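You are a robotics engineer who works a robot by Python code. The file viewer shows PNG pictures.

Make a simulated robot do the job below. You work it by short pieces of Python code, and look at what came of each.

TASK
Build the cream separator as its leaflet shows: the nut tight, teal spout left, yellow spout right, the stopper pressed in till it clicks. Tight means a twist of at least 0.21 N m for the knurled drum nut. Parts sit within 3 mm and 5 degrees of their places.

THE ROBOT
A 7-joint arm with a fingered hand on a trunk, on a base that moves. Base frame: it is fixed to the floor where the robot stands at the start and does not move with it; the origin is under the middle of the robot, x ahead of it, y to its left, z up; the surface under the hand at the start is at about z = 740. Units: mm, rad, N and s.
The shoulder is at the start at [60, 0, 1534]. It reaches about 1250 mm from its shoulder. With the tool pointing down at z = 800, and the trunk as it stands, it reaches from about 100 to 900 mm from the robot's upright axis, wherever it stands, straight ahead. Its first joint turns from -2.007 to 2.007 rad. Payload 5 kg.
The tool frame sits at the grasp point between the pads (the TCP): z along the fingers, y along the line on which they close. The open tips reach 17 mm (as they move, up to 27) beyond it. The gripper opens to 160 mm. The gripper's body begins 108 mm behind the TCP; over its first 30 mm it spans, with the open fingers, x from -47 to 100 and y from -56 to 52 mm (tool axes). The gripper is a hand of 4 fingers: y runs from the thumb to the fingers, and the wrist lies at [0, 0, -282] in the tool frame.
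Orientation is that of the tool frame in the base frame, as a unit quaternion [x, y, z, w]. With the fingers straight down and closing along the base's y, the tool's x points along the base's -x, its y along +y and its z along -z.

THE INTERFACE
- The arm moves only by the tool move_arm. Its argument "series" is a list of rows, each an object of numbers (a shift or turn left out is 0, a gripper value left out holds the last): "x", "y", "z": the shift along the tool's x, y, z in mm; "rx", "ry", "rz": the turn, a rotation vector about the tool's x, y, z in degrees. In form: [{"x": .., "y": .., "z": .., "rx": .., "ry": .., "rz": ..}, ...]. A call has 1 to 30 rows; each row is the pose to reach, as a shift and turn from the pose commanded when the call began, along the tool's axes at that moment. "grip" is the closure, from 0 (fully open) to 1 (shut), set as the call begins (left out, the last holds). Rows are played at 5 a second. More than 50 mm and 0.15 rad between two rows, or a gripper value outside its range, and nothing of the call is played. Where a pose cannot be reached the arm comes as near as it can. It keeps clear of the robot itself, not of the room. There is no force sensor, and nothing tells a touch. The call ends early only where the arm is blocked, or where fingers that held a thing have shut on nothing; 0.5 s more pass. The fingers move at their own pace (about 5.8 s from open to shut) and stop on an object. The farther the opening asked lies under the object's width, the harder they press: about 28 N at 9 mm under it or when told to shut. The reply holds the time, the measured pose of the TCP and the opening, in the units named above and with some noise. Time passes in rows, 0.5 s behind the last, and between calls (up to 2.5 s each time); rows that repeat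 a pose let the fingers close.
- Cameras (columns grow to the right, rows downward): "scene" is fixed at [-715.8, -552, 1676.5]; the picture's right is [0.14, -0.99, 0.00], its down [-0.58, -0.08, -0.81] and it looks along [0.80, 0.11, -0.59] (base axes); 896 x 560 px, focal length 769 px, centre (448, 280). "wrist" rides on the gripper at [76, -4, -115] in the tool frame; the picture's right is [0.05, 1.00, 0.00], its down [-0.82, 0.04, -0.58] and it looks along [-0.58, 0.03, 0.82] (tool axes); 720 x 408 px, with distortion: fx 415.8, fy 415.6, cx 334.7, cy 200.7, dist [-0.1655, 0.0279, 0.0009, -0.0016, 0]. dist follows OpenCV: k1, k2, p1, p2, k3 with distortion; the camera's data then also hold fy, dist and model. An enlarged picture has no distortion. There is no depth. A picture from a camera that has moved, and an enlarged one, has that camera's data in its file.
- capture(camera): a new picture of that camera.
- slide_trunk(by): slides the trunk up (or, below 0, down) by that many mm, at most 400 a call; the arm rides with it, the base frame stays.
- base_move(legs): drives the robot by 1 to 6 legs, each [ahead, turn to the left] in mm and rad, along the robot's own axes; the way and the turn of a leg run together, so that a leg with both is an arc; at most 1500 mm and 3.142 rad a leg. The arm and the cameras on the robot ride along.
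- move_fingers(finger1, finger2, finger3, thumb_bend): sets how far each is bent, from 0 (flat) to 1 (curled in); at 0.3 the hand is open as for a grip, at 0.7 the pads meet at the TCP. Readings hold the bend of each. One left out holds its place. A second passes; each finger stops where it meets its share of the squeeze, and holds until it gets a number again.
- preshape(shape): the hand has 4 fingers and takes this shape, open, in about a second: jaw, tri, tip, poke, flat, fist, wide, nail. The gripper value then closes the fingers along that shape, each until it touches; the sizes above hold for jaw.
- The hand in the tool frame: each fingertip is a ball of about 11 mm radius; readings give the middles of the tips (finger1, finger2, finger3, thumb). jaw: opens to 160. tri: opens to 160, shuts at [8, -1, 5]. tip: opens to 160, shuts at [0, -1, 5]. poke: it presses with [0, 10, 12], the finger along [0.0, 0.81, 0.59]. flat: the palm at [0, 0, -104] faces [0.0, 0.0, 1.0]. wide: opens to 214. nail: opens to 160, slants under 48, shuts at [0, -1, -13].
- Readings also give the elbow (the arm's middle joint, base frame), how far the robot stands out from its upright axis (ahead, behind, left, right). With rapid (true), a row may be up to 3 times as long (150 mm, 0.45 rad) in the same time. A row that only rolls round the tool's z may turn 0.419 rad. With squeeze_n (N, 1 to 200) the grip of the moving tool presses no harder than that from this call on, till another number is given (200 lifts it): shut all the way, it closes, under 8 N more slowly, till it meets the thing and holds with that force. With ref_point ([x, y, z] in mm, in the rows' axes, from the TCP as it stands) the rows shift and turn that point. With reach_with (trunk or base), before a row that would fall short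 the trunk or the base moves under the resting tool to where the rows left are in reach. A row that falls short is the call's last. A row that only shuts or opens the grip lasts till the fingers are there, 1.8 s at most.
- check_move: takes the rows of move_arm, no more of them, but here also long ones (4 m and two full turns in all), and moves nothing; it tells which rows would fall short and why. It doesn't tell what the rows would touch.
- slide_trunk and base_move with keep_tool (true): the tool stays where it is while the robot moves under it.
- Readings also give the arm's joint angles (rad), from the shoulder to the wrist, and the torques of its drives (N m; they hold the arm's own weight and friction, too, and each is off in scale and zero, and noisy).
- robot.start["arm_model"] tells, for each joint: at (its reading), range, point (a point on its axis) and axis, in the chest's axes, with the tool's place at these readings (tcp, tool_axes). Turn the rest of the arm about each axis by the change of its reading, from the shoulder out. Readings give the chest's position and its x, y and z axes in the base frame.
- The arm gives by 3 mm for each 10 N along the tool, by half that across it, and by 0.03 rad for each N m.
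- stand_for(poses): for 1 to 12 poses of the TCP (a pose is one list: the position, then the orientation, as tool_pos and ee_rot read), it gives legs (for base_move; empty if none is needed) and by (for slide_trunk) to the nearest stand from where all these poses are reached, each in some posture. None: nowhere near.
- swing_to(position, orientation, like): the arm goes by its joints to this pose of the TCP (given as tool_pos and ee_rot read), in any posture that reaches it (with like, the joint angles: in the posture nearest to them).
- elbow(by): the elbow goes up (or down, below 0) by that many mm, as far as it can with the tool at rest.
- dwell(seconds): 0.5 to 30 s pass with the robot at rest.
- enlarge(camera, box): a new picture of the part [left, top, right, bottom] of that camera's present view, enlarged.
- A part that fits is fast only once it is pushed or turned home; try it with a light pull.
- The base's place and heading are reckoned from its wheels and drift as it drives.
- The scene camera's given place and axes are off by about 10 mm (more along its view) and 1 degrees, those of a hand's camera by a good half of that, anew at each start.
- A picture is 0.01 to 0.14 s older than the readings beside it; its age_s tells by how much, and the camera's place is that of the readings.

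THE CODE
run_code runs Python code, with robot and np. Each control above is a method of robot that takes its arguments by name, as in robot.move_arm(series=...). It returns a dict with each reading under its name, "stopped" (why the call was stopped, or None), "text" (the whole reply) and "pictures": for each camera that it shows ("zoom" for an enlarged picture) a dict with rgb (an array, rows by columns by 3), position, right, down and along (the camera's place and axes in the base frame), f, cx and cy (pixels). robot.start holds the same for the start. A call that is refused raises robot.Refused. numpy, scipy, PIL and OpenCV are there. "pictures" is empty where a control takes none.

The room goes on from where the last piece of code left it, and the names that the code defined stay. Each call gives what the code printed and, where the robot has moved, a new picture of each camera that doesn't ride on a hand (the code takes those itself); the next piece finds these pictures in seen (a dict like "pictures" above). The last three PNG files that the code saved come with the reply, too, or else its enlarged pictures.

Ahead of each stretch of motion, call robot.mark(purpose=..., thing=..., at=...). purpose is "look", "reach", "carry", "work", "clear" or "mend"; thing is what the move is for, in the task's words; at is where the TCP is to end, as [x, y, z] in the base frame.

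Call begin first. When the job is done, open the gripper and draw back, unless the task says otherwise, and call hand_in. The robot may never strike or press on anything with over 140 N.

Request:
begin()

```text
The code runs in /workdir/runs/start0.
t: 0.0
tool_pos: [611.3, 42.6, 1152.1]
ee_rot: [0.001, 1.0, -0.001, 0.001]
opening: 160.1
shape: jaw
bend: [0.3, 0.3, 0.3, 0.3]
fingertips: [[29.2, 89.9, 6.8], [0.3, 89.5, 7.3], [-29.3, 89.4, 7.3], [-0.6, -92.0, 4.0]]
joint angles: [-0.112, 0.766, -0.044, 2.08, 0.103, 0.297, -1.587]
joint torques: [0.72, -40.73, -0.11, -7.1, 0.03, 0.19, -0.35]
elbow: [435.0, 38.3, 1861.3]
trunk travel left (down, up): [-889.0, 101.0]
robot x, y, heading: [-3.2, 0.2, -0.002]
stands out: [663.0, 310.0, 350.0, 350.0]
chest position: [-0.0, 0.1, 1533.1]
chest axes: [[1.0, 0.0, -0.0001], [0.0, 1.0, -0.0001], [0.0001, 0.0001, 1.0]]
at 0 s; pictures: scene
```

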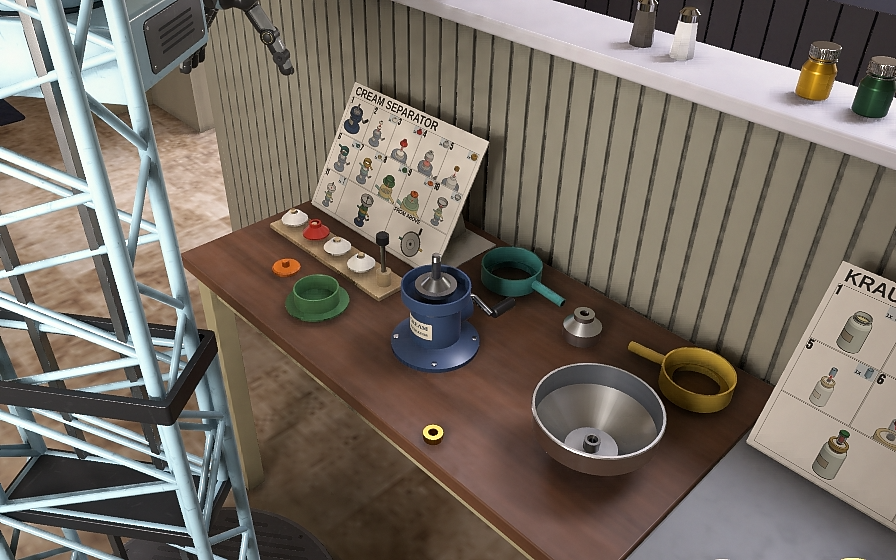

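```python
from PIL import Image
import cv2
def save(p,name):
    Image.fromarray(np.asarray(p['rgb']).astype(np.uint8)).save(name)
print(robot.start.keys())
print(robot.start['arm_model'])
r=robot.enlarge(camera='scene',box=[300,70,500,280]); p=r['pictures']['zoom']; save(p,'a.png'); print(r['text'], p['rgb'].shape)
r=robot.capture(camera='wrist'); p=r['pictures']['wrist']; save(p,'b.png'); print(r['text']); print({k:v for k,v in p.items() if k!='rgb'})
```

```text
dict_keys(['stopped', 'text', 't', 'tool_pos', 'ee_rot', 'opening', 'shape', 'bend', 'fingertips', 'joint angles', 'joint torques', 'elbow', 'trunk travel left (down, up)', 'robot x, y, heading', 'stands out', 'chest position', 'chest axes', 'pictures', 'arm_model'])
{'at': [-0.11222, 0.7662, -0.04276, 2.08043, 0.1021, 0.29671, -1.5872], 'range': [[-1.95477, 1.95477], [-0.31416, 2.70526], [-2.56563, 2.56563], [0.03491, 2.56563], [-2.86234, 2.86234], [-2.00713, 2.00713], [-3.00197, 3.00197]], 'point': [[59.9, -0.2, -99.9], [59.9, -0.2, 0.1], [163.0, 11.5, 108.0], [434.9, 40.2, 329.9], [519.2, 43.3, 201.4], [610.9, 41.9, -98.2], [610.9, 41.9, -168.2]], 'axis': [[0.0001, 0.0001, -1.0], [-0.112, 0.9937, 0.0001], [0.689, 0.0776, 0.7206], [-0.0812, 0.9963, -0.0296], [0.2925, -0.0045, -0.9563], [0.0163, 0.9999, 0.0003], [0.0001, 0.0002, -1.0]], 'slides': [False, False, False, False, False, False, False], 'tcp': [610.9, 41.9, -379.9], 'tool_axes': [[-1.0, 0.0, -0.0001], [0.0, 1.0, 0.0002], [0.0001, 0.0002, -1.0]]}
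2.67 times; it has an f, cx and cy of its own (560, 896, 3)
taken
{'position': array([ 534.5,   38. , 1267.6]), 'right': array([-0.0496,  0.9988, -0.0014]), 'down': array([0.8161, 0.0413, 0.5764]), 'along': array([ 0.5759,  0.0275, -0.8171]), 'f': 415.8, 'cx': 334.7, 'cy': 200.7, 'fy': 415.6, 'dist': array([-0.1655,  0.0279,  0.0009, -0.0016,  0.    ]), 'model': 'radial', 'age_s': 0.034}
at 0 s; pictures: a.png, b.png
```

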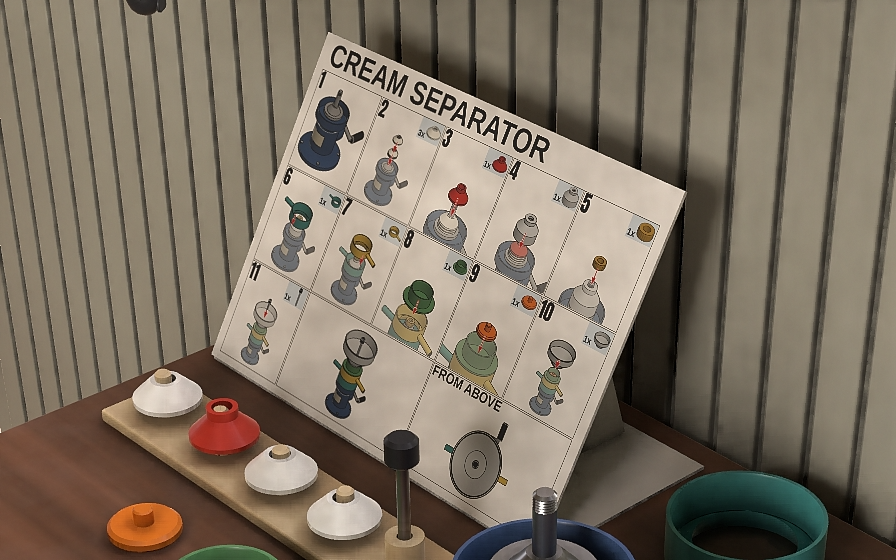

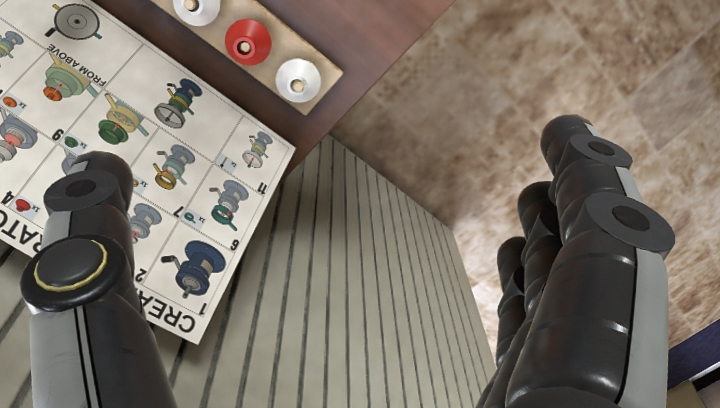

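```python
def zoom(box,name,cam='scene'):
    r=robot.enlarge(camera=cam,box=box); p=r['pictures']['zoom']; save(p,name); return p
zoom([335,90,425,150],'a.png');zoom([400,120,495,200],'b.png');zoom([315,140,415,210],'c.png')
```

```text
at 0 s; pictures: a.png, b.png, c.png
```

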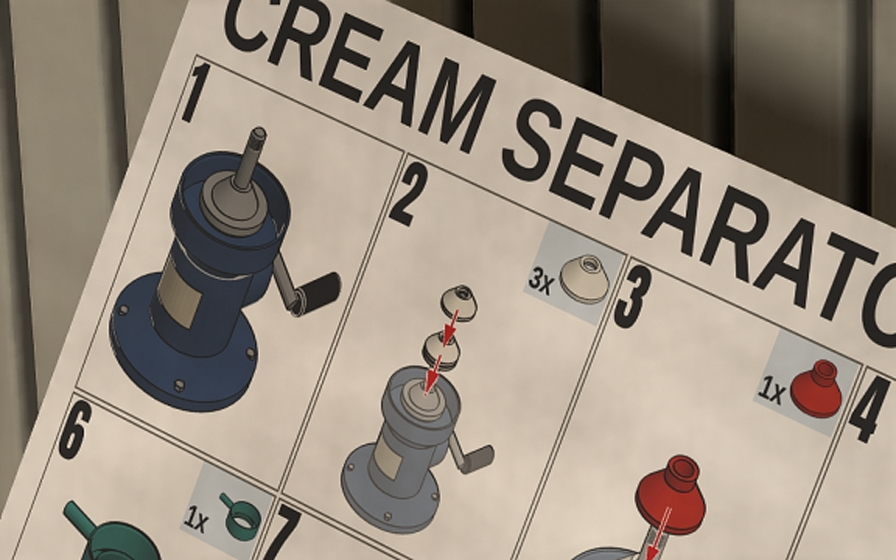

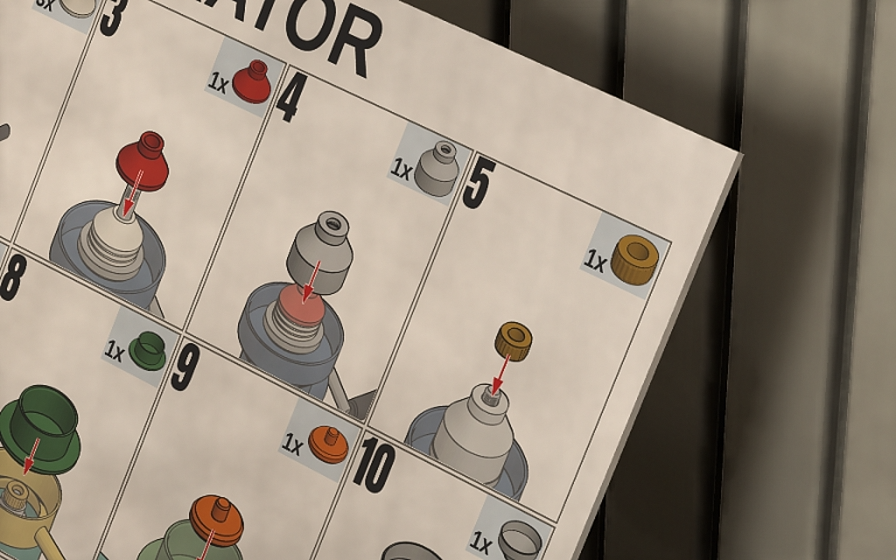

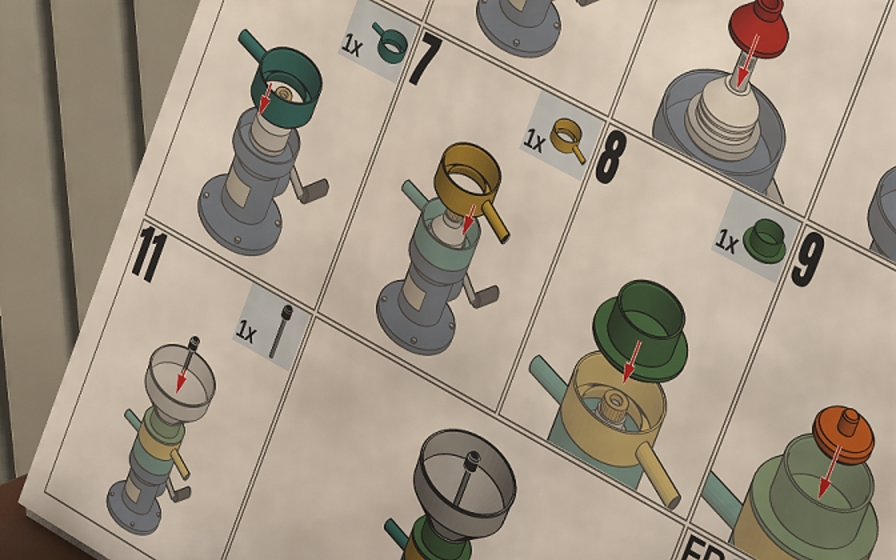

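```python
zoom([375,190,475,265],'a.png');zoom([335,180,415,240],'b.png');zoom([0,0,200,125],'c.png','wrist')
```

```text
at 0 s; pictures: a.png, b.png, c.png
```

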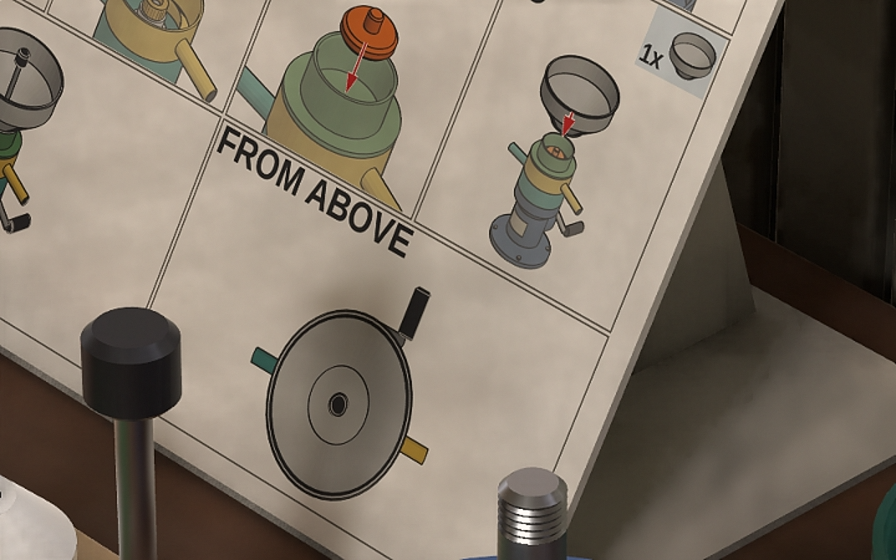

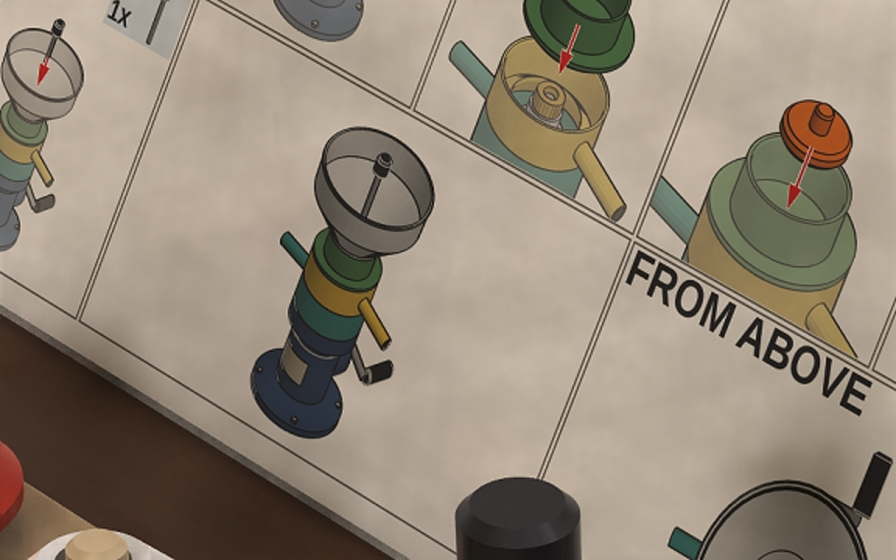

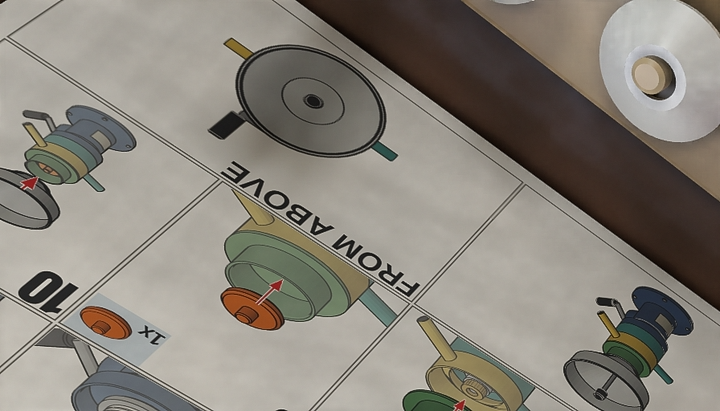

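```python
zoom([260,195,410,330],'a.png');zoom([375,240,575,380],'b.png');zoom([520,295,750,485],'c.png')
```

```text
at 0 s; pictures: a.png, b.png, c.png
```

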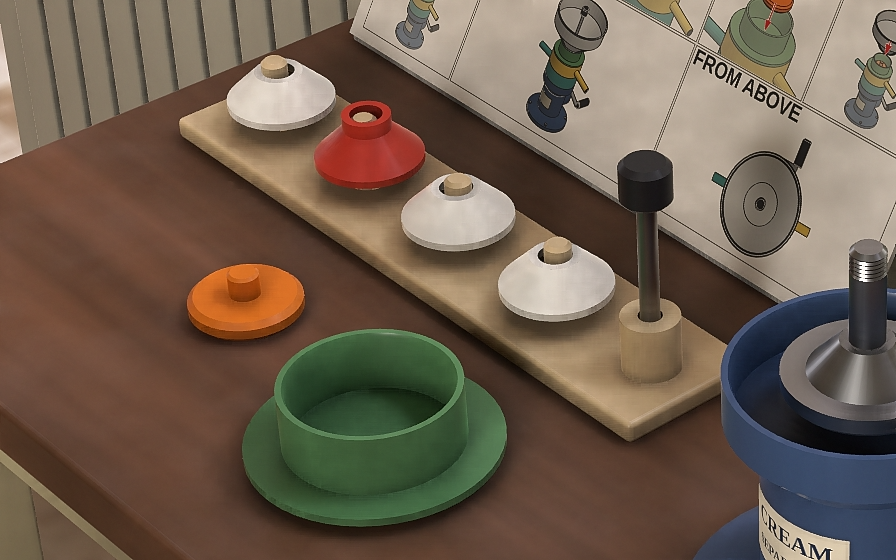

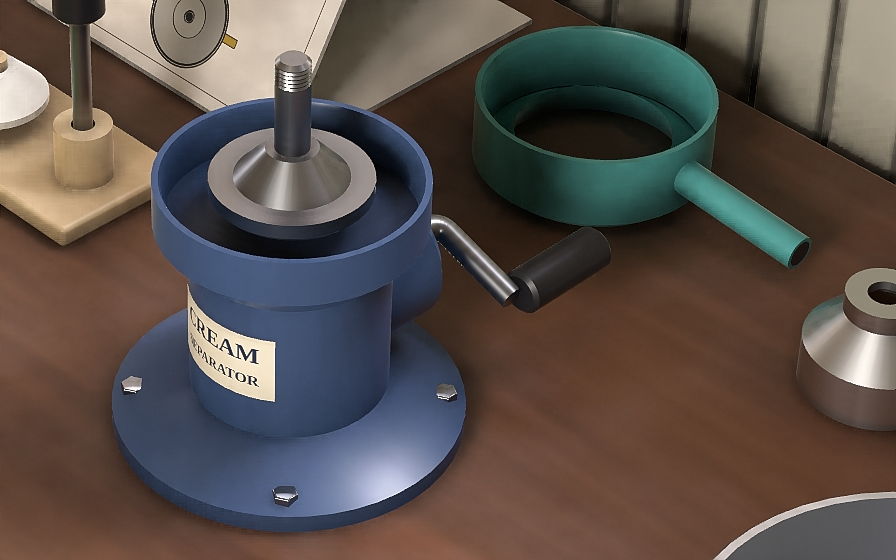

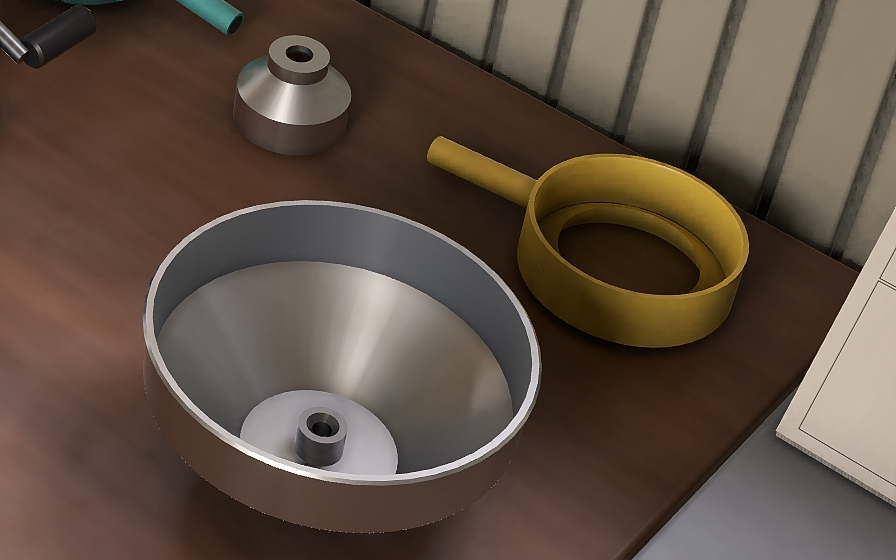

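```python
from scipy.spatial.transform import Rotation as Rot
np.set_printoptions(precision=2,suppress=True,linewidth=160)
S0=robot.capture(camera='scene')['pictures']['scene']
W0=robot.capture(camera='wrist')['pictures']['wrist']
print({k:v for k,v in S0.items() if k!='rgb'})
def ray(p,u,v):
    fy=p.get('fy',p['f'])
    if p.get('dist') is not None:
        K=np.array([[p['f'],0,p['cx']],[0,fy,p['cy']],[0,0,1]])
        x,y=cv2.undistortPointsIter(np.array([[[u,v]]],float),K,np.array(p['dist']),None,None,(3,50,1e-9))[0,0]
    else: x=(u-p['cx'])/p['f']; y=(v-p['cy'])/fy
    d=np.array(p['along'])+x*np.array(p['right'])+y*np.array(p['down'])
    return np.array(p['position'],float),d/np.linalg.norm(d)
def onz(p,u,v,z):
    o,d=ray(p,u,v); return o+d*(z-o[2])/d[2]
def proj(p,X):
    X=np.atleast_2d(X)-np.array(p['position'])
    z=X@np.array(p['along']); x=X@np.array(p['right'])/z; y=X@np.array(p['down'])/z
    if p.get('dist') is not None:
        k1,k2,p1,p2,k3=p['dist']; r2=x*x+y*y; s=1+k1*r2+k2*r2**2+k3*r2**3
        x,y=x*s+2*p1*x*y+p2*(r2+2*x*x), y*s+p1*(r2+2*y*y)+2*p2*x*y
    return np.c_[p['cx']+p['f']*x,p['cy']+p.get('fy',p['f'])*y]
def tri(*obs):
    A=np.zeros((3,3));b=np.zeros(3);rs=[ray(*o) for o in obs]
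    for o,d in rs:
        M=np.eye(3)-np.outer(d,d);A+=M;b+=M@o
    X=np.linalg.solve(A,b)
    return X,[np.linalg.norm(np.cross(X-o,d)) for o,d in rs]
for n,(u,v) in dict(cornerL=(182,256),frontR=(540,560),backR=(771,383),rightedge=(624,560),base=(435,345),nut=(433,438),green=(317,302),orange=(286,270),w1=(294,225),red=(316,238),w2=(337,253),w3=(360,270),stop=(384,285),teal=(512,283),hood=(582,335),yellow=(697,390),bowl=(592,455)).items():
    print(n,onz(S0,u,v,740))
print(tri((S0,293,210),(W0,298,86)))
print(tri((S0,315,223),(W0,245,47)))
print(tri((S0,356,83),(W0,198,345)))
print(tri((S0,311,203),(W0,295,148)))
zoom([405,415,461,450],'a.png'); zoom([420,245,470,305],'b.png');zoom([552,300,612,350],'c.png')
```

```text
{'position': array([-715.8, -552. , 1676.5]), 'right': array([ 0.14, -0.99,  0.  ]), 'down': array([-0.58, -0.08, -0.81]), 'along': array([ 0.8 ,  0.11, -0.59]), 'f': 769.3, 'cx': 448.0, 'cy': 280.0, 'age_s': 0.03}
cornerL [570.2  214.72 740.  ]
frontR [ -70.53 -588.05  740.  ]
backR [ 339.82 -972.46  740.  ]
rightedge [ -54.09 -702.9   740.  ]
base [ 356.82 -374.14  740.  ]
nut [ 129.57 -406.56  740.  ]
green [ 452.92 -120.6   740.  ]
orange [551.26 -24.9  740.  ]
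w1 [727.57  12.7  740.  ]
red [681.21 -52.85 740.  ]
w2 [ 629.17 -115.03  740.  ]
w3 [ 573.42 -179.7   740.  ]
stop [ 528.1  -241.06  740.  ]
teal [ 572.37 -501.15  740.  ]
hood [ 424.66 -644.51  740.  ]
yellow [ 303.53 -842.1   740.  ]
bowl [ 129.93 -660.73  740.  ]
(array([705.13,   2.  , 793.87]), [np.float64(0.553040522635629), np.float64(0.5530405226355871)])
(array([661.84, -60.03, 791.11]), [np.float64(1.5430597076765584), np.float64(1.5430597076764718)])
(array([936.32, -98.62, 998.95]), [np.float64(6.433398608583872), np.float64(6.433398608583814)])
(array([810.64,  -4.57, 751.88]), [np.float64(0.014173089550826004), np.float64(0.014173089551034272)])
at 0 s; pictures: a.png, b.png, c.png
```

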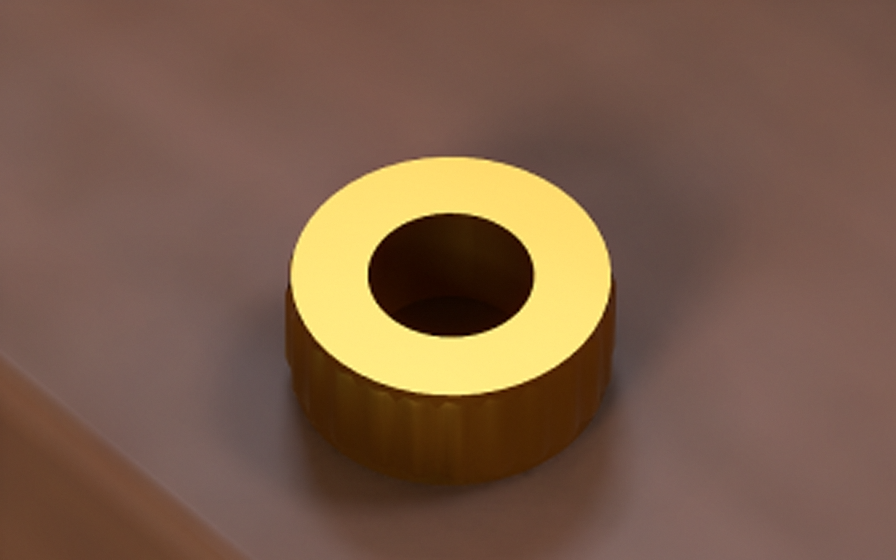

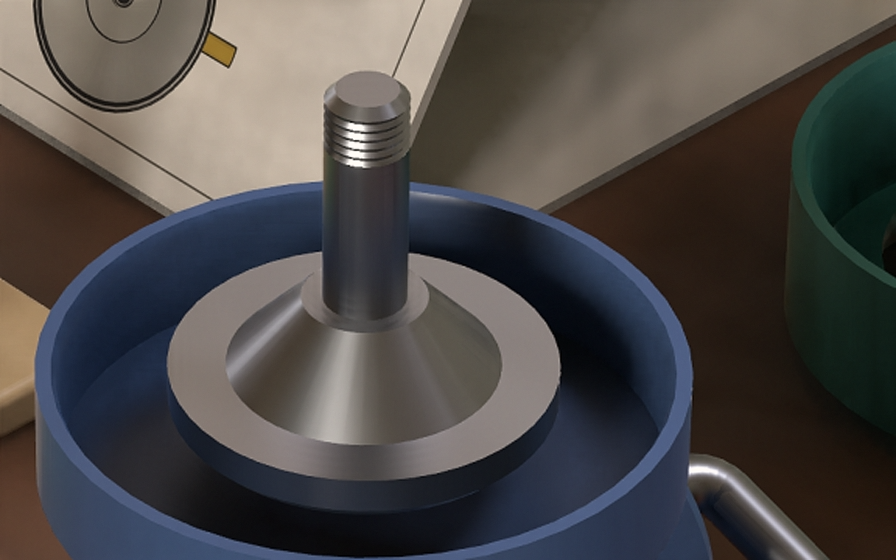

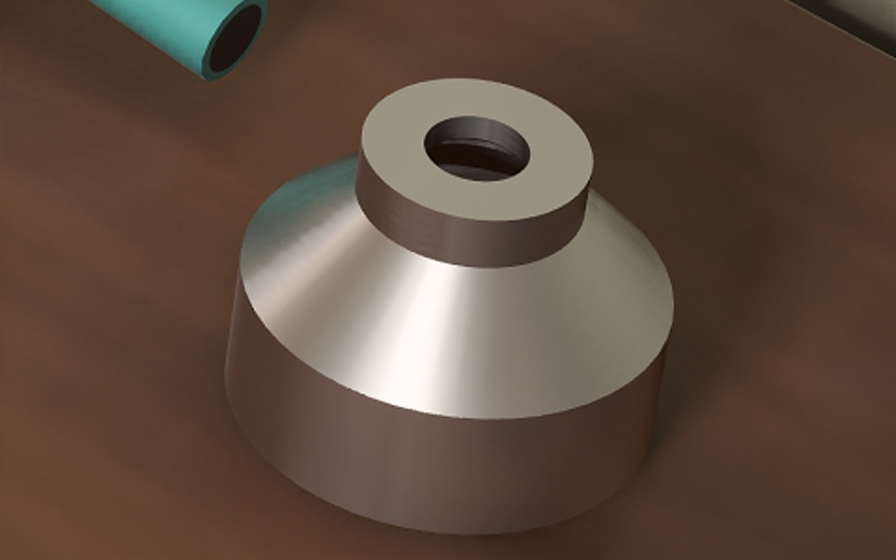

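```python
np.set_printoptions(precision=4,suppress=True,linewidth=160)
print({k:v for k,v in S0.items() if k!='rgb'})
p=zoom([150,0,320,100],'a.png'); print({k:v for k,v in p.items() if k!='rgb'})
p=zoom([160,0,360,120],'b.png','wrist'); print({k:v for k,v in p.items() if k!='rgb'},p['rgb'].shape)
p=zoom([275,200,365,262],'c.png'); print({k:v for k,v in p.items() if k!='rgb'})
for i in range(5):
    r=robot.capture(camera='wrist'); p=r['pictures']['wrist']; print(r.keys(),p['position'],p['along'],p['right'])
```

```text
{'position': array([-715.8, -552. , 1676.5]), 'right': array([ 0.1417, -0.9899,  0.    ]), 'down': array([-0.5807, -0.0831, -0.8099]), 'along': array([ 0.8017,  0.1147, -0.5866]), 'f': 769.3, 'cx': 448.0, 'cy': 280.0, 'age_s': 0.03}
{'position': array([-715.8, -552. , 1676.5]), 'right': array([ 0.1417, -0.9899,  0.    ]), 'down': array([-0.5807, -0.0831, -0.8099]), 'along': array([ 0.8017,  0.1147, -0.5866]), 'f': 4054.6, 'cx': 1570.6, 'cy': 1475.8, 'age_s': 0.03}
{'position': array([ 534.5,   38. , 1267.6]), 'right': array([-0.0496,  0.9988, -0.0014]), 'down': array([0.8161, 0.0413, 0.5764]), 'along': array([ 0.5759,  0.0275, -0.8171]), 'f': 1266.4, 'cx': 605.5, 'cy': 659.2, 'age_s': 0.034} (411, 720, 3)
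{'position': array([-715.8, -552. , 1676.5]), 'right': array([ 0.1417, -0.9899,  0.    ]), 'down': array([-0.5807, -0.0831, -0.8099]), 'along': array([ 0.8017,  0.1147, -0.5866]), 'f': 6948.5, 'cx': 1604.1, 'cy': 722.6, 'age_s': 0.03}
dict_keys(['stopped', 'text', 'taken', 'pictures']) [ 534.5   38.  1267.6] [ 0.5759  0.0275 -0.8171] [-0.0496  0.9988 -0.0014]
dict_keys(['stopped', 'text', 'taken', 'pictures']) [ 534.5   38.  1267.6] [ 0.5759  0.0275 -0.8171] [-0.0496  0.9988 -0.0014]
dict_keys(['stopped', 'text', 'taken', 'pictures']) [ 534.5   38.  1267.6] [ 0.5759  0.0275 -0.8171] [-0.0496  0.9988 -0.0014]
dict_keys(['stopped', 'text', 'taken', 'pictures']) [ 534.5   38.  1267.6] [ 0.5759  0.0275 -0.8171] [-0.0496  0.9988 -0.0014]
dict_keys(['stopped', 'text', 'taken', 'pictures']) [ 534.5   38.  1267.6] [ 0.5759  0.0275 -0.8171] [-0.0496  0.9988 -0.0014]
at 0 s; pictures: a.png, b.png, c.png
```

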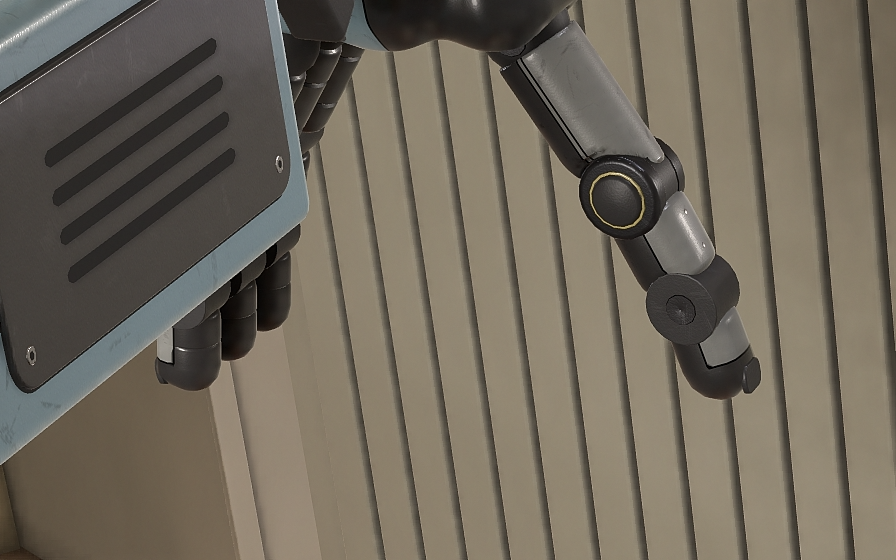

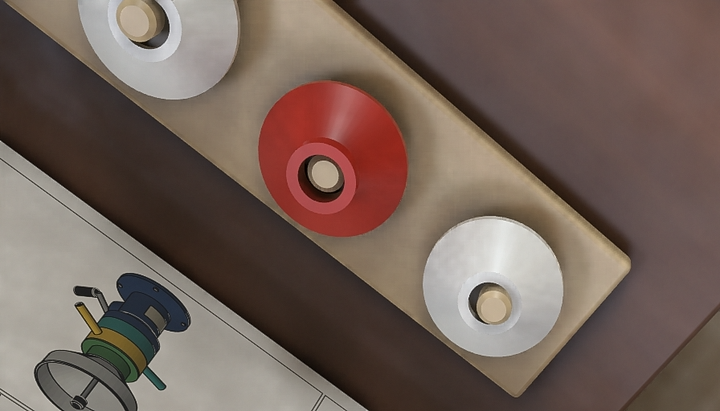

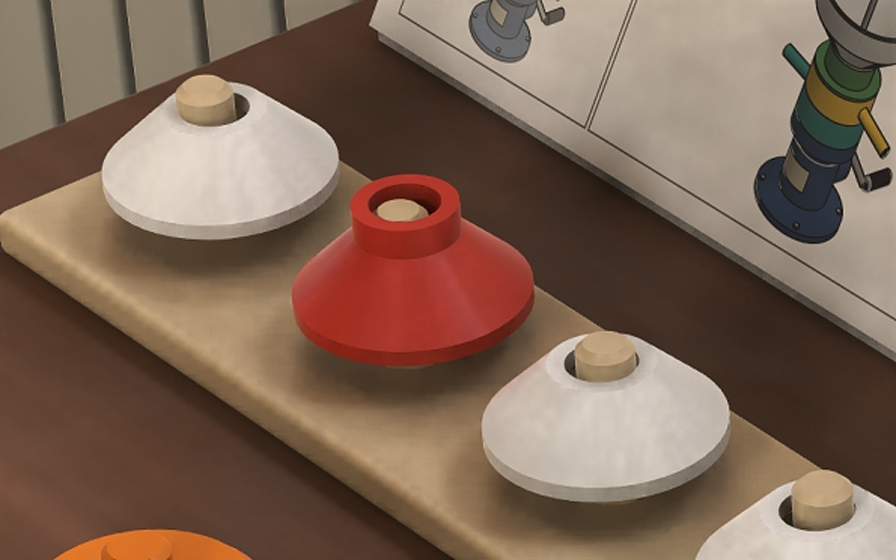

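```python
import pickle
def zavg(box,cam='scene',n=1):
    ps=[robot.enlarge(camera=cam,box=box)['pictures']['zoom'] for i in range(n)]
    p=dict(ps[0]); p['rgb']=np.mean([q['rgb'] for q in ps],0).astype(np.uint8); p['cam']=cam; return p
SZ={}
for n,b in dict(discs=[272,200,392,275],stop=[340,226,444,291],green=[255,252,371,325],sepTop=[380,246,500,321],sepBase=[378,300,498,375],teal=[470,240,582,310],hood=[540,300,620,350],yellow=[620,336,748,416],bowl=[500,355,700,480],nut=[405,415,461,450],hand=[150,0,320,100]).items():
    SZ[n]=zavg(b)
def grid(p,name,step=50):
    im=np.ascontiguousarray(p['rgb']).copy()
    save({'rgb':im},name)
save(SZ['sepBase'],'a.png');save(SZ['sepTop'],'b.png');save(SZ['bowl'],'c.png')
# vertical vanishing point from wall grooves
lsd=cv2.createLineSegmentDetector()
N=[]
for b in ([200,0,400,200],[400,20,640,200],[490,130,700,330],[650,120,896,330],[210,80,330,230]):
    p=zavg(b); g=cv2.cvtColor(p['rgb'],cv2.COLOR_RGB2GRAY)
    for l in lsd.detect(g)[0].reshape(-1,4):
        d1=ray(p,l[0],l[1])[1];d2=ray(p,l[2],l[3])[1];n=np.cross(d1,d2);L=np.linalg.norm(n);n/=L
        if L>0.05 and abs(n[2])<0.04: N.append(np.r_[n,L])
N=np.array(N);w=N[:,3]**1.5
for it in range(10):
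    v=np.linalg.svd(N[:,:3]*w[:,None])[2][-1];v*=np.sign(v[2]);res=N[:,:3]@v;w=N[:,3]**1.5/np.sqrt(1+(res/0.001)**2)
print(len(N),v,np.median(abs(res)))
```

```text
174 [ 0.0057 -0.0198  0.9998] 0.00034136704525613437
at 0 s; pictures: a.png, b.png, c.png
```

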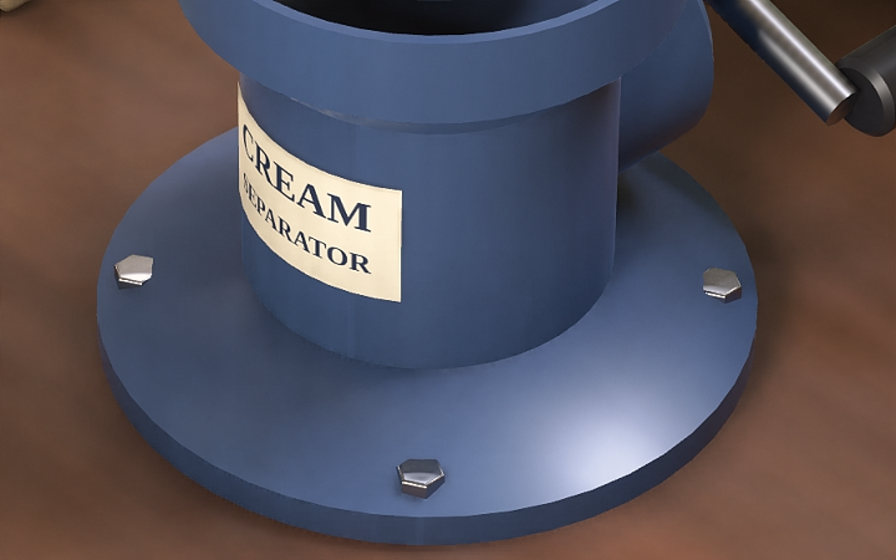

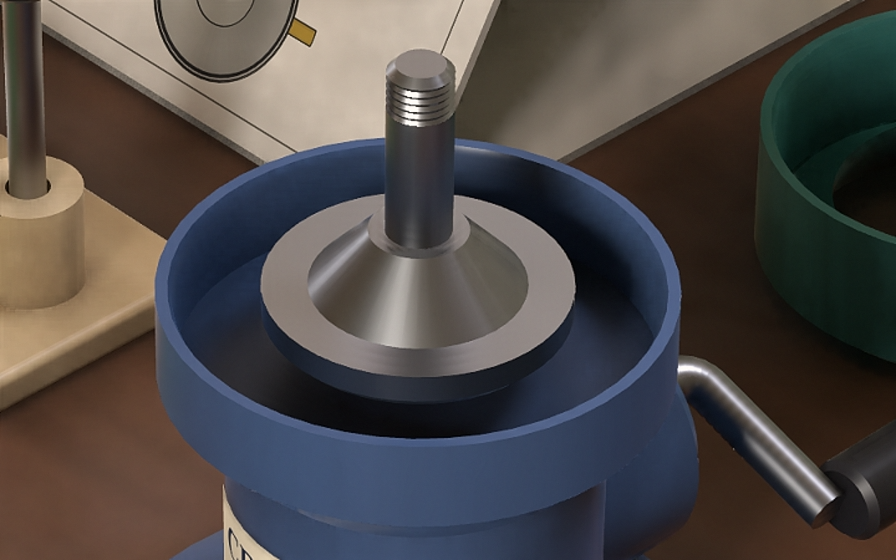

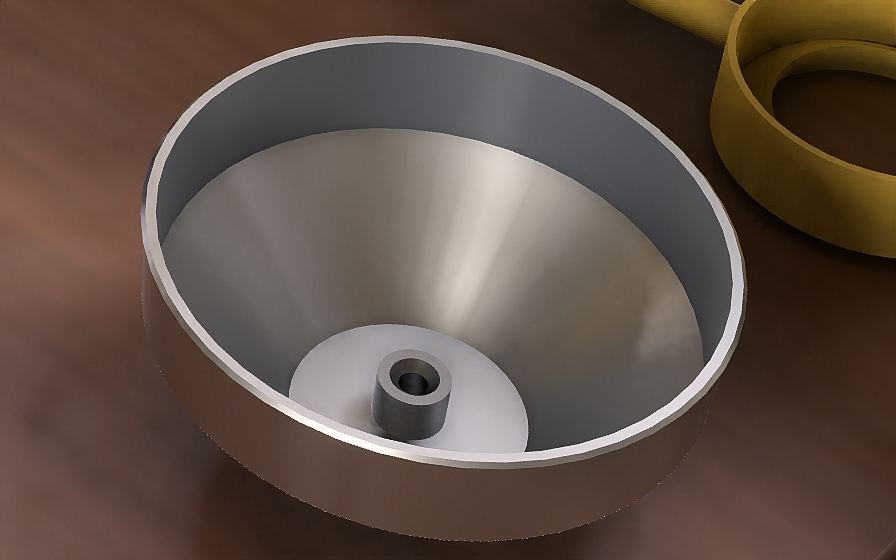

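```python
from scipy.optimize import least_squares
VERT=v.copy()
def camfix(p,c):
    q=dict(p); R=Rot.from_rotvec(c[:3])
    for k in('right','down','along'): q[k]=R.apply(p[k])
    q['position']=np.array(p['position'])+c[3:6]; return q
st=robot.start
def tipsW(r): return np.array(r['tool_pos'])+Rot.from_quat(r['ee_rot']).apply(np.array(r['fingertips']))
T=tipsW(st)
WZ0=zavg([160,0,360,120],'wrist'); SZd=zavg([275,200,365,262])
pairs=[((SZd,206,86),(WZ0,491,307)),((SZd,401,209),(WZ0,323,176)),((SZd,605,343),(WZ0,135,20)),((S0,356,83),(W0,198,345)),((S0,311,203),(W0,295,148))]
def res(c):
    o=list((Rot.from_rotvec(c[:3]).apply(VERT)[:2])/0.0005)+[c[2]/0.017]+list(c[3:]/10)
    h=camfix(SZ['hand'],c)
    o+=list((proj(h,T[[0,1,2,3]])-np.array([[190,360],[226,332],[262,303],[714,368]])).ravel()/5)
    for a,b in pairs:
        o1,d1=ray(camfix(a[0],c),*a[1:]);o2,d2=ray(*b);n=np.cross(d1,d2);o.append((o1-o2)@n/np.linalg.norm(n)/6)
    return o
s=least_squares(res,np.zeros(6));SC=s.x;print(SC,s.fun)
Sc=camfix(S0,SC)
for a,b in pairs: print(tri((camfix(a[0],SC),*a[1:]),b))
for n,(u,v_) in dict(cornerL=(182,256),frontR=(540,560),backR=(771,383),base=(435,345),nut=(433,438),teal=(512,283),hood=(582,335),yellow=(697,390),bowl=(592,455)).items():
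    print(n,onz(Sc,u,v_,740))
def Rpsi(psi):
    a=np.radians(psi); x=-np.array([np.cos(a),np.sin(a),0]); z=np.array([0,0,-1.]); return Rot.from_matrix(np.c_[x,np.cross(z,x),z])
def psi_of(R):
    x=R.as_matrix()[:,0]; return np.degrees(np.arctan2(-x[1],-x[0]))
CMD={'p':np.array(st['tool_pos'],float),'R':Rpsi(0),'psi':0.}
LAST={'r':st}; LOG=[]
def rows_of(poses):
    p0,R0=CMD['p'],CMD['R'];rows=[]
    for p,R in poses:
        d=R0.inv().apply(np.array(p)-p0); rv=np.degrees((R0.inv()*R).as_rotvec())
        rows.append(dict(zip(('x','y','z','rx','ry','rz'),[round(float(t),3) for t in np.r_[d,rv]])))
    return rows
print(robot.check_move(series=rows_of([([640,20,1100],Rpsi(-60)),([680,5,1020],Rpsi(-110)),([705,2,900],Rpsi(-128.6)),([705,2,780],Rpsi(-128.6)),([357,-374,1000],Rpsi(-128.6)),([357,-374,860],Rpsi(-128.6)),([130,-406,760],Rpsi(-128.6)),([357,-374,1250],Rpsi(-128.6)),([300,-840,770],Rpsi(-128.6))]))['text'])
```

```text
[-0.0198 -0.0058  0.0126 -1.2131  0.2599 -5.2682] [ 0.039   0.0941  0.7405 -0.1213  0.026  -0.5268  0.0419  0.2854  0.0299  0.4337 -0.2543  0.5415 -0.0128 -1.2242  0.4703  0.1664 -0.325  -0.8018  0.7671]
(array([708.5151,   2.4729, 784.2139]), [np.float64(1.4109107782912342), np.float64(1.410910778291329)])
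(array([663.1209, -60.2842, 782.6754]), [np.float64(0.499174405896411), np.float64(0.4991744058965155)])
(array([ 615.1728, -123.0026,  781.0168]), [np.float64(0.9750683766258015), np.float64(0.9750683766259041)])
(array([ 927.1111,  -94.5883, 1000.7809]), [np.float64(2.4053174324785127), np.float64(2.405317432478226)])
(array([814.2901,  -3.4398, 742.1741]), [np.float64(2.3014212003608767), np.float64(2.3014212003608776)])
cornerL [547.1668 201.9782 740.    ]
frontR [ -66.2801 -598.1204  740.    ]
backR [ 360.0631 -981.5509  740.    ]
base [ 355.9393 -379.3612  740.    ]
nut [ 129.14   -414.6484  740.    ]
teal [ 577.6732 -503.0845  740.    ]
hood [ 434.0577 -648.6776  740.    ]
yellow [ 318.6182 -849.4785  740.    ]
bowl [ 137.2936 -668.5189  740.    ]
would fall short: row 9 (row 9: the arm is stretched; short by 44.0 mm and 0.0 rad; the last pose is in reach with the trunk moved by -100.0 mm; with reach_with the robot looks for a place from which the rows are in reach)
fingertips at the last pose, as now bent (base frame): [[389.0, -873.0, 764.0], [370.0, -897.0, 764.0], [351.0, -920.0, 764.0], [228.0, -783.0, 767.0]]
at 0 s; pictures: scene, 042_zoom.png, 043_zoom.png
```

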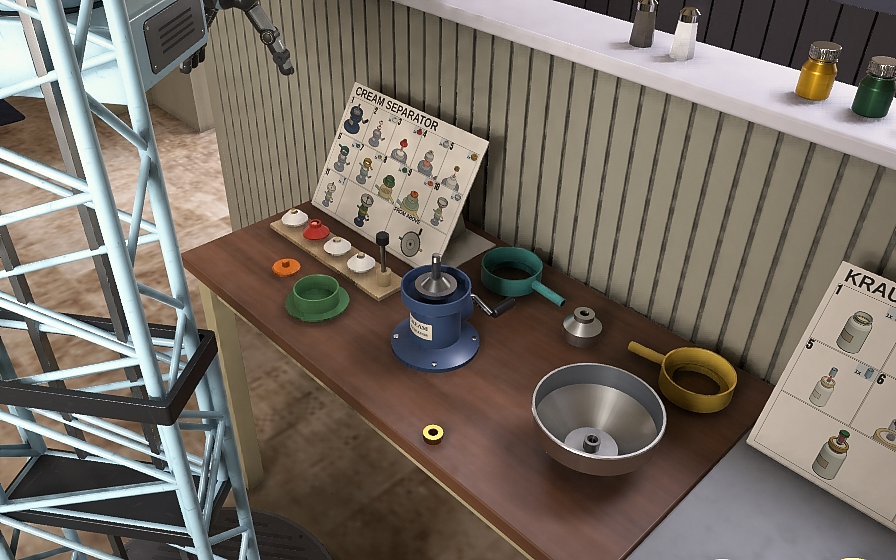

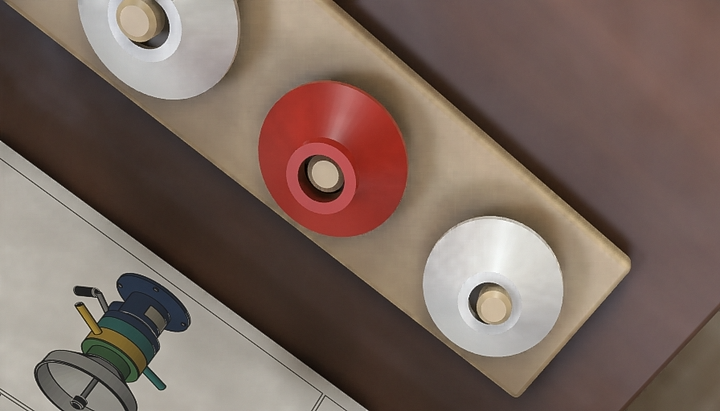

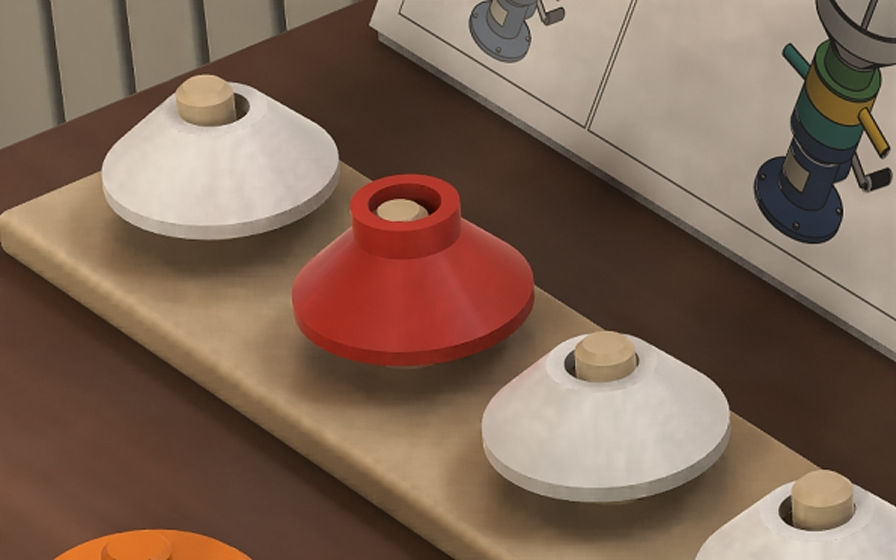

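```python
from scipy.ndimage import gaussian_filter1d, map_coordinates
def plan(wps,v=42,w=7.8,blend=25,nmin=2,ramp=2.5):
    P=np.array([np.r_[CMD['p'],CMD['psi']]]+[np.array(q,float) for q in wps])
    sc=np.array([1,1,1,v/w])
    def length(P):
        d=np.diff(P,axis=0)*sc; return np.r_[0,np.cumsum(np.maximum(np.maximum(np.linalg.norm(d[:,:3],axis=1),abs(d[:,3])),1e-6))]
    s=length(P); Q=[P[0]]
    for i in range(1,len(P)-1):
        b=blend[i-1] if hasattr(blend,'__len__') else blend
        l0,l1=s[i]-s[i-1],s[i+1]-s[i]
        a=P[i]+(P[i-1]-P[i])*min(b/l0,.5 if i>1 else .9); c=P[i]+(P[i+1]-P[i])*min(b/l1,.5 if i<len(P)-2 else .9)
        for t in np.linspace(0,1,15): Q.append((1-t)**2*a+2*t*(1-t)*P[i]+t*t*c)
    Q=np.array(Q+[P[-1]]); s=length(Q)
    n=nmin
    while True:
        k=np.arange(n)+.5; vel=np.minimum(1,np.minimum(k,n-k)/ramp); vel=np.sin(vel*np.pi/2)
        if s[-1]*vel.max()/vel.sum()<=v: break
        n+=1
    u=np.cumsum(vel)/vel.sum()*s[-1]
    return np.array([np.interp(u,s,Q[:,j]) for j in range(4)]).T
def report(r):
    R=Rot.from_quat(r['ee_rot'])
    print('t',r['t'],'pos',r['tool_pos'],'err',np.round(np.array(r['tool_pos'])-CMD['p'],1),'roterr',np.round(np.degrees((R*CMD['R'].inv()).as_rotvec()),2),'open',r['opening'],'stopped',r['stopped'])
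    print('  tips',r['fingertips'],'bend',r['bend'],'\n  q',r['joint angles'],'tau',r['joint torques'],'chest',r['chest position'])
def play(X,quiet=False,**kw):
    for i in range(0,len(X),30):
        Y=X[i:i+30]
        r=robot.move_arm(series=rows_of([(x[:3],Rpsi(x[3])) for x in Y]),**kw)
        CMD.update(p=np.array(Y[-1][:3],float),R=Rpsi(Y[-1][3]),psi=float(Y[-1][3])); LAST['r']=r
        LOG.append((dict(CMD),{k:v for k,v in r.items() if k!='pictures'}))
        if r['stopped']: print(r['text']); break
    if not quiet: report(r)
    return r
def go(*wps,v=42,w=7.8,blend=25,nmin=2,ramp=2.5,**kw): return play(plan(wps,v,w,blend,nmin,ramp),**kw)
VIEWS={}
def snap(name,tiles=True):
    p=robot.capture(camera='wrist')['pictures']['wrist']; p['cam']='wrist'
    V={'full':p,'r':{k:v for k,v in LAST['r'].items() if k!='pictures'},'cmd':dict(CMD),'tiles':[]}
    if tiles:
        for y in (0,90,181,272):
            for x in (0,160,320,480): V['tiles'].append(zavg([x,y,x+240,y+136],'wrist'))
    VIEWS[name]=V; return p
snap('v0')
robot.mark(purpose='reach',thing='first white disc',at=[708,2,780])
r=go((655,25,1070,-85),grip=0.44)
print(r['text'])
save(snap('v1'),'a.png')
VIEWS['v1']['scene']=zavg([170,10,350,122]); save(VIEWS['v1']['scene'],'b.png')
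```

```text
t 3.1 pos [654.7, 24.6, 1073.0] err [-0.3 -0.4  3. ] roterr [-0.08  0.08 -0.06] open 90.8 stopped None
  tips [[29.4, 54.8, 5.8], [0.9, 55.0, 5.7], [-29.9, 55.2, 5.3], [0.7, -57.9, 4.3]] bend [0.48, 0.48, 0.48, 0.47] 
  q [-0.262, 0.981, -0.269, 1.918, 0.719, 0.34, -0.665] tau [0.98, -45.22, -3.31, -5.84, -0.07, 0.13, -0.22] chest [0.1, -0.2, 1533.5]
t: 3.1
tool_pos: [654.7, 24.6, 1073.0]
ee_rot: [0.676, 0.737, -0.001, 0.0]
opening: 90.8
shape: jaw
bend: [0.48, 0.48, 0.48, 0.47]
fingertips: [[29.4, 54.8, 5.8], [0.9, 55.0, 5.7], [-29.9, 55.2, 5.3], [0.7, -57.9, 4.3]]
joint angles: [-0.262, 0.981, -0.269, 1.918, 0.719, 0.34, -0.665]
joint torques: [0.98, -45.22, -3.31, -5.84, -0.07, 0.13, -0.22]
elbow: [485.4, 100.9, 1778.3]
joints allow a turn about the tool's z of: [4.014, -4.014]
trunk travel left (down, up): [-889.0, 101.0]
robot x, y, heading: [-3.2, 0.2, -0.002]
stands out: [747.0, 310.0, 350.0, 350.0]
chest position: [0.1, -0.2, 1533.5]
chest axes: [[1.0, 0.0, -0.0001], [0.0, 1.0, 0.0001], [0.0001, -0.0001, 1.0]]
at 3 s; pictures: scene, a.png, b.png
```

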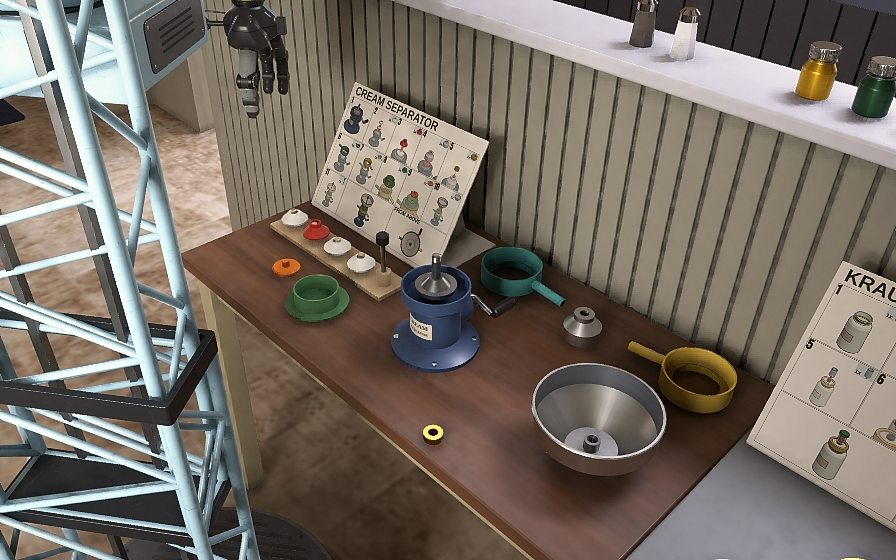

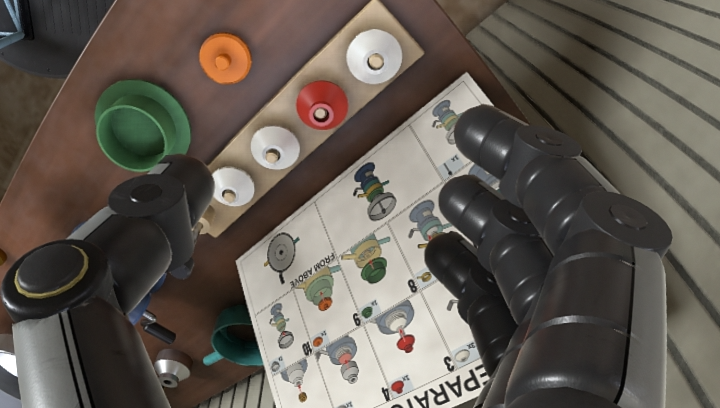

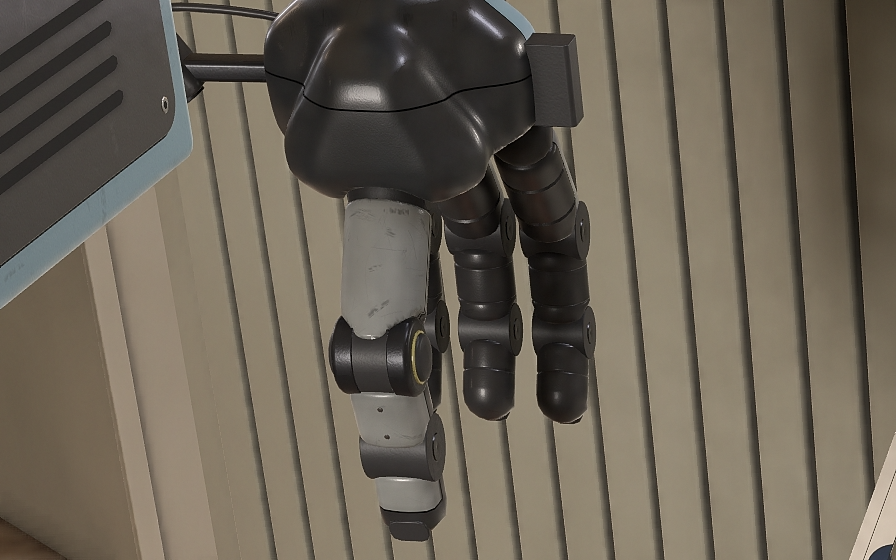

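```python
r=go((704,4,915,-127))
save(snap('v2'),'a.png')
VIEWS['v2']['scene']=zavg([190,60,400,191]); save(VIEWS['v2']['scene'],'b.png')
```

```text
t 5.1 pos [704.0, 2.7, 916.1] err [ 0.  -1.3  1.1] roterr [ 0.26 -0.   -0.28] open 90.8 stopped None
  tips [[29.4, 54.8, 5.8], [0.9, 55.0, 5.7], [-29.9, 55.2, 5.3], [0.7, -57.9, 4.3]] bend [0.48, 0.48, 0.48, 0.47] 
  q [-0.262, 1.323, -0.332, 1.618, 1.007, 0.387, -0.147] tau [0.93, -49.33, -5.04, -4.62, -0.03, 0.15, -0.36] chest [0.2, 0.4, 1532.8]
at 5 s; pictures: scene, a.png, b.png
```

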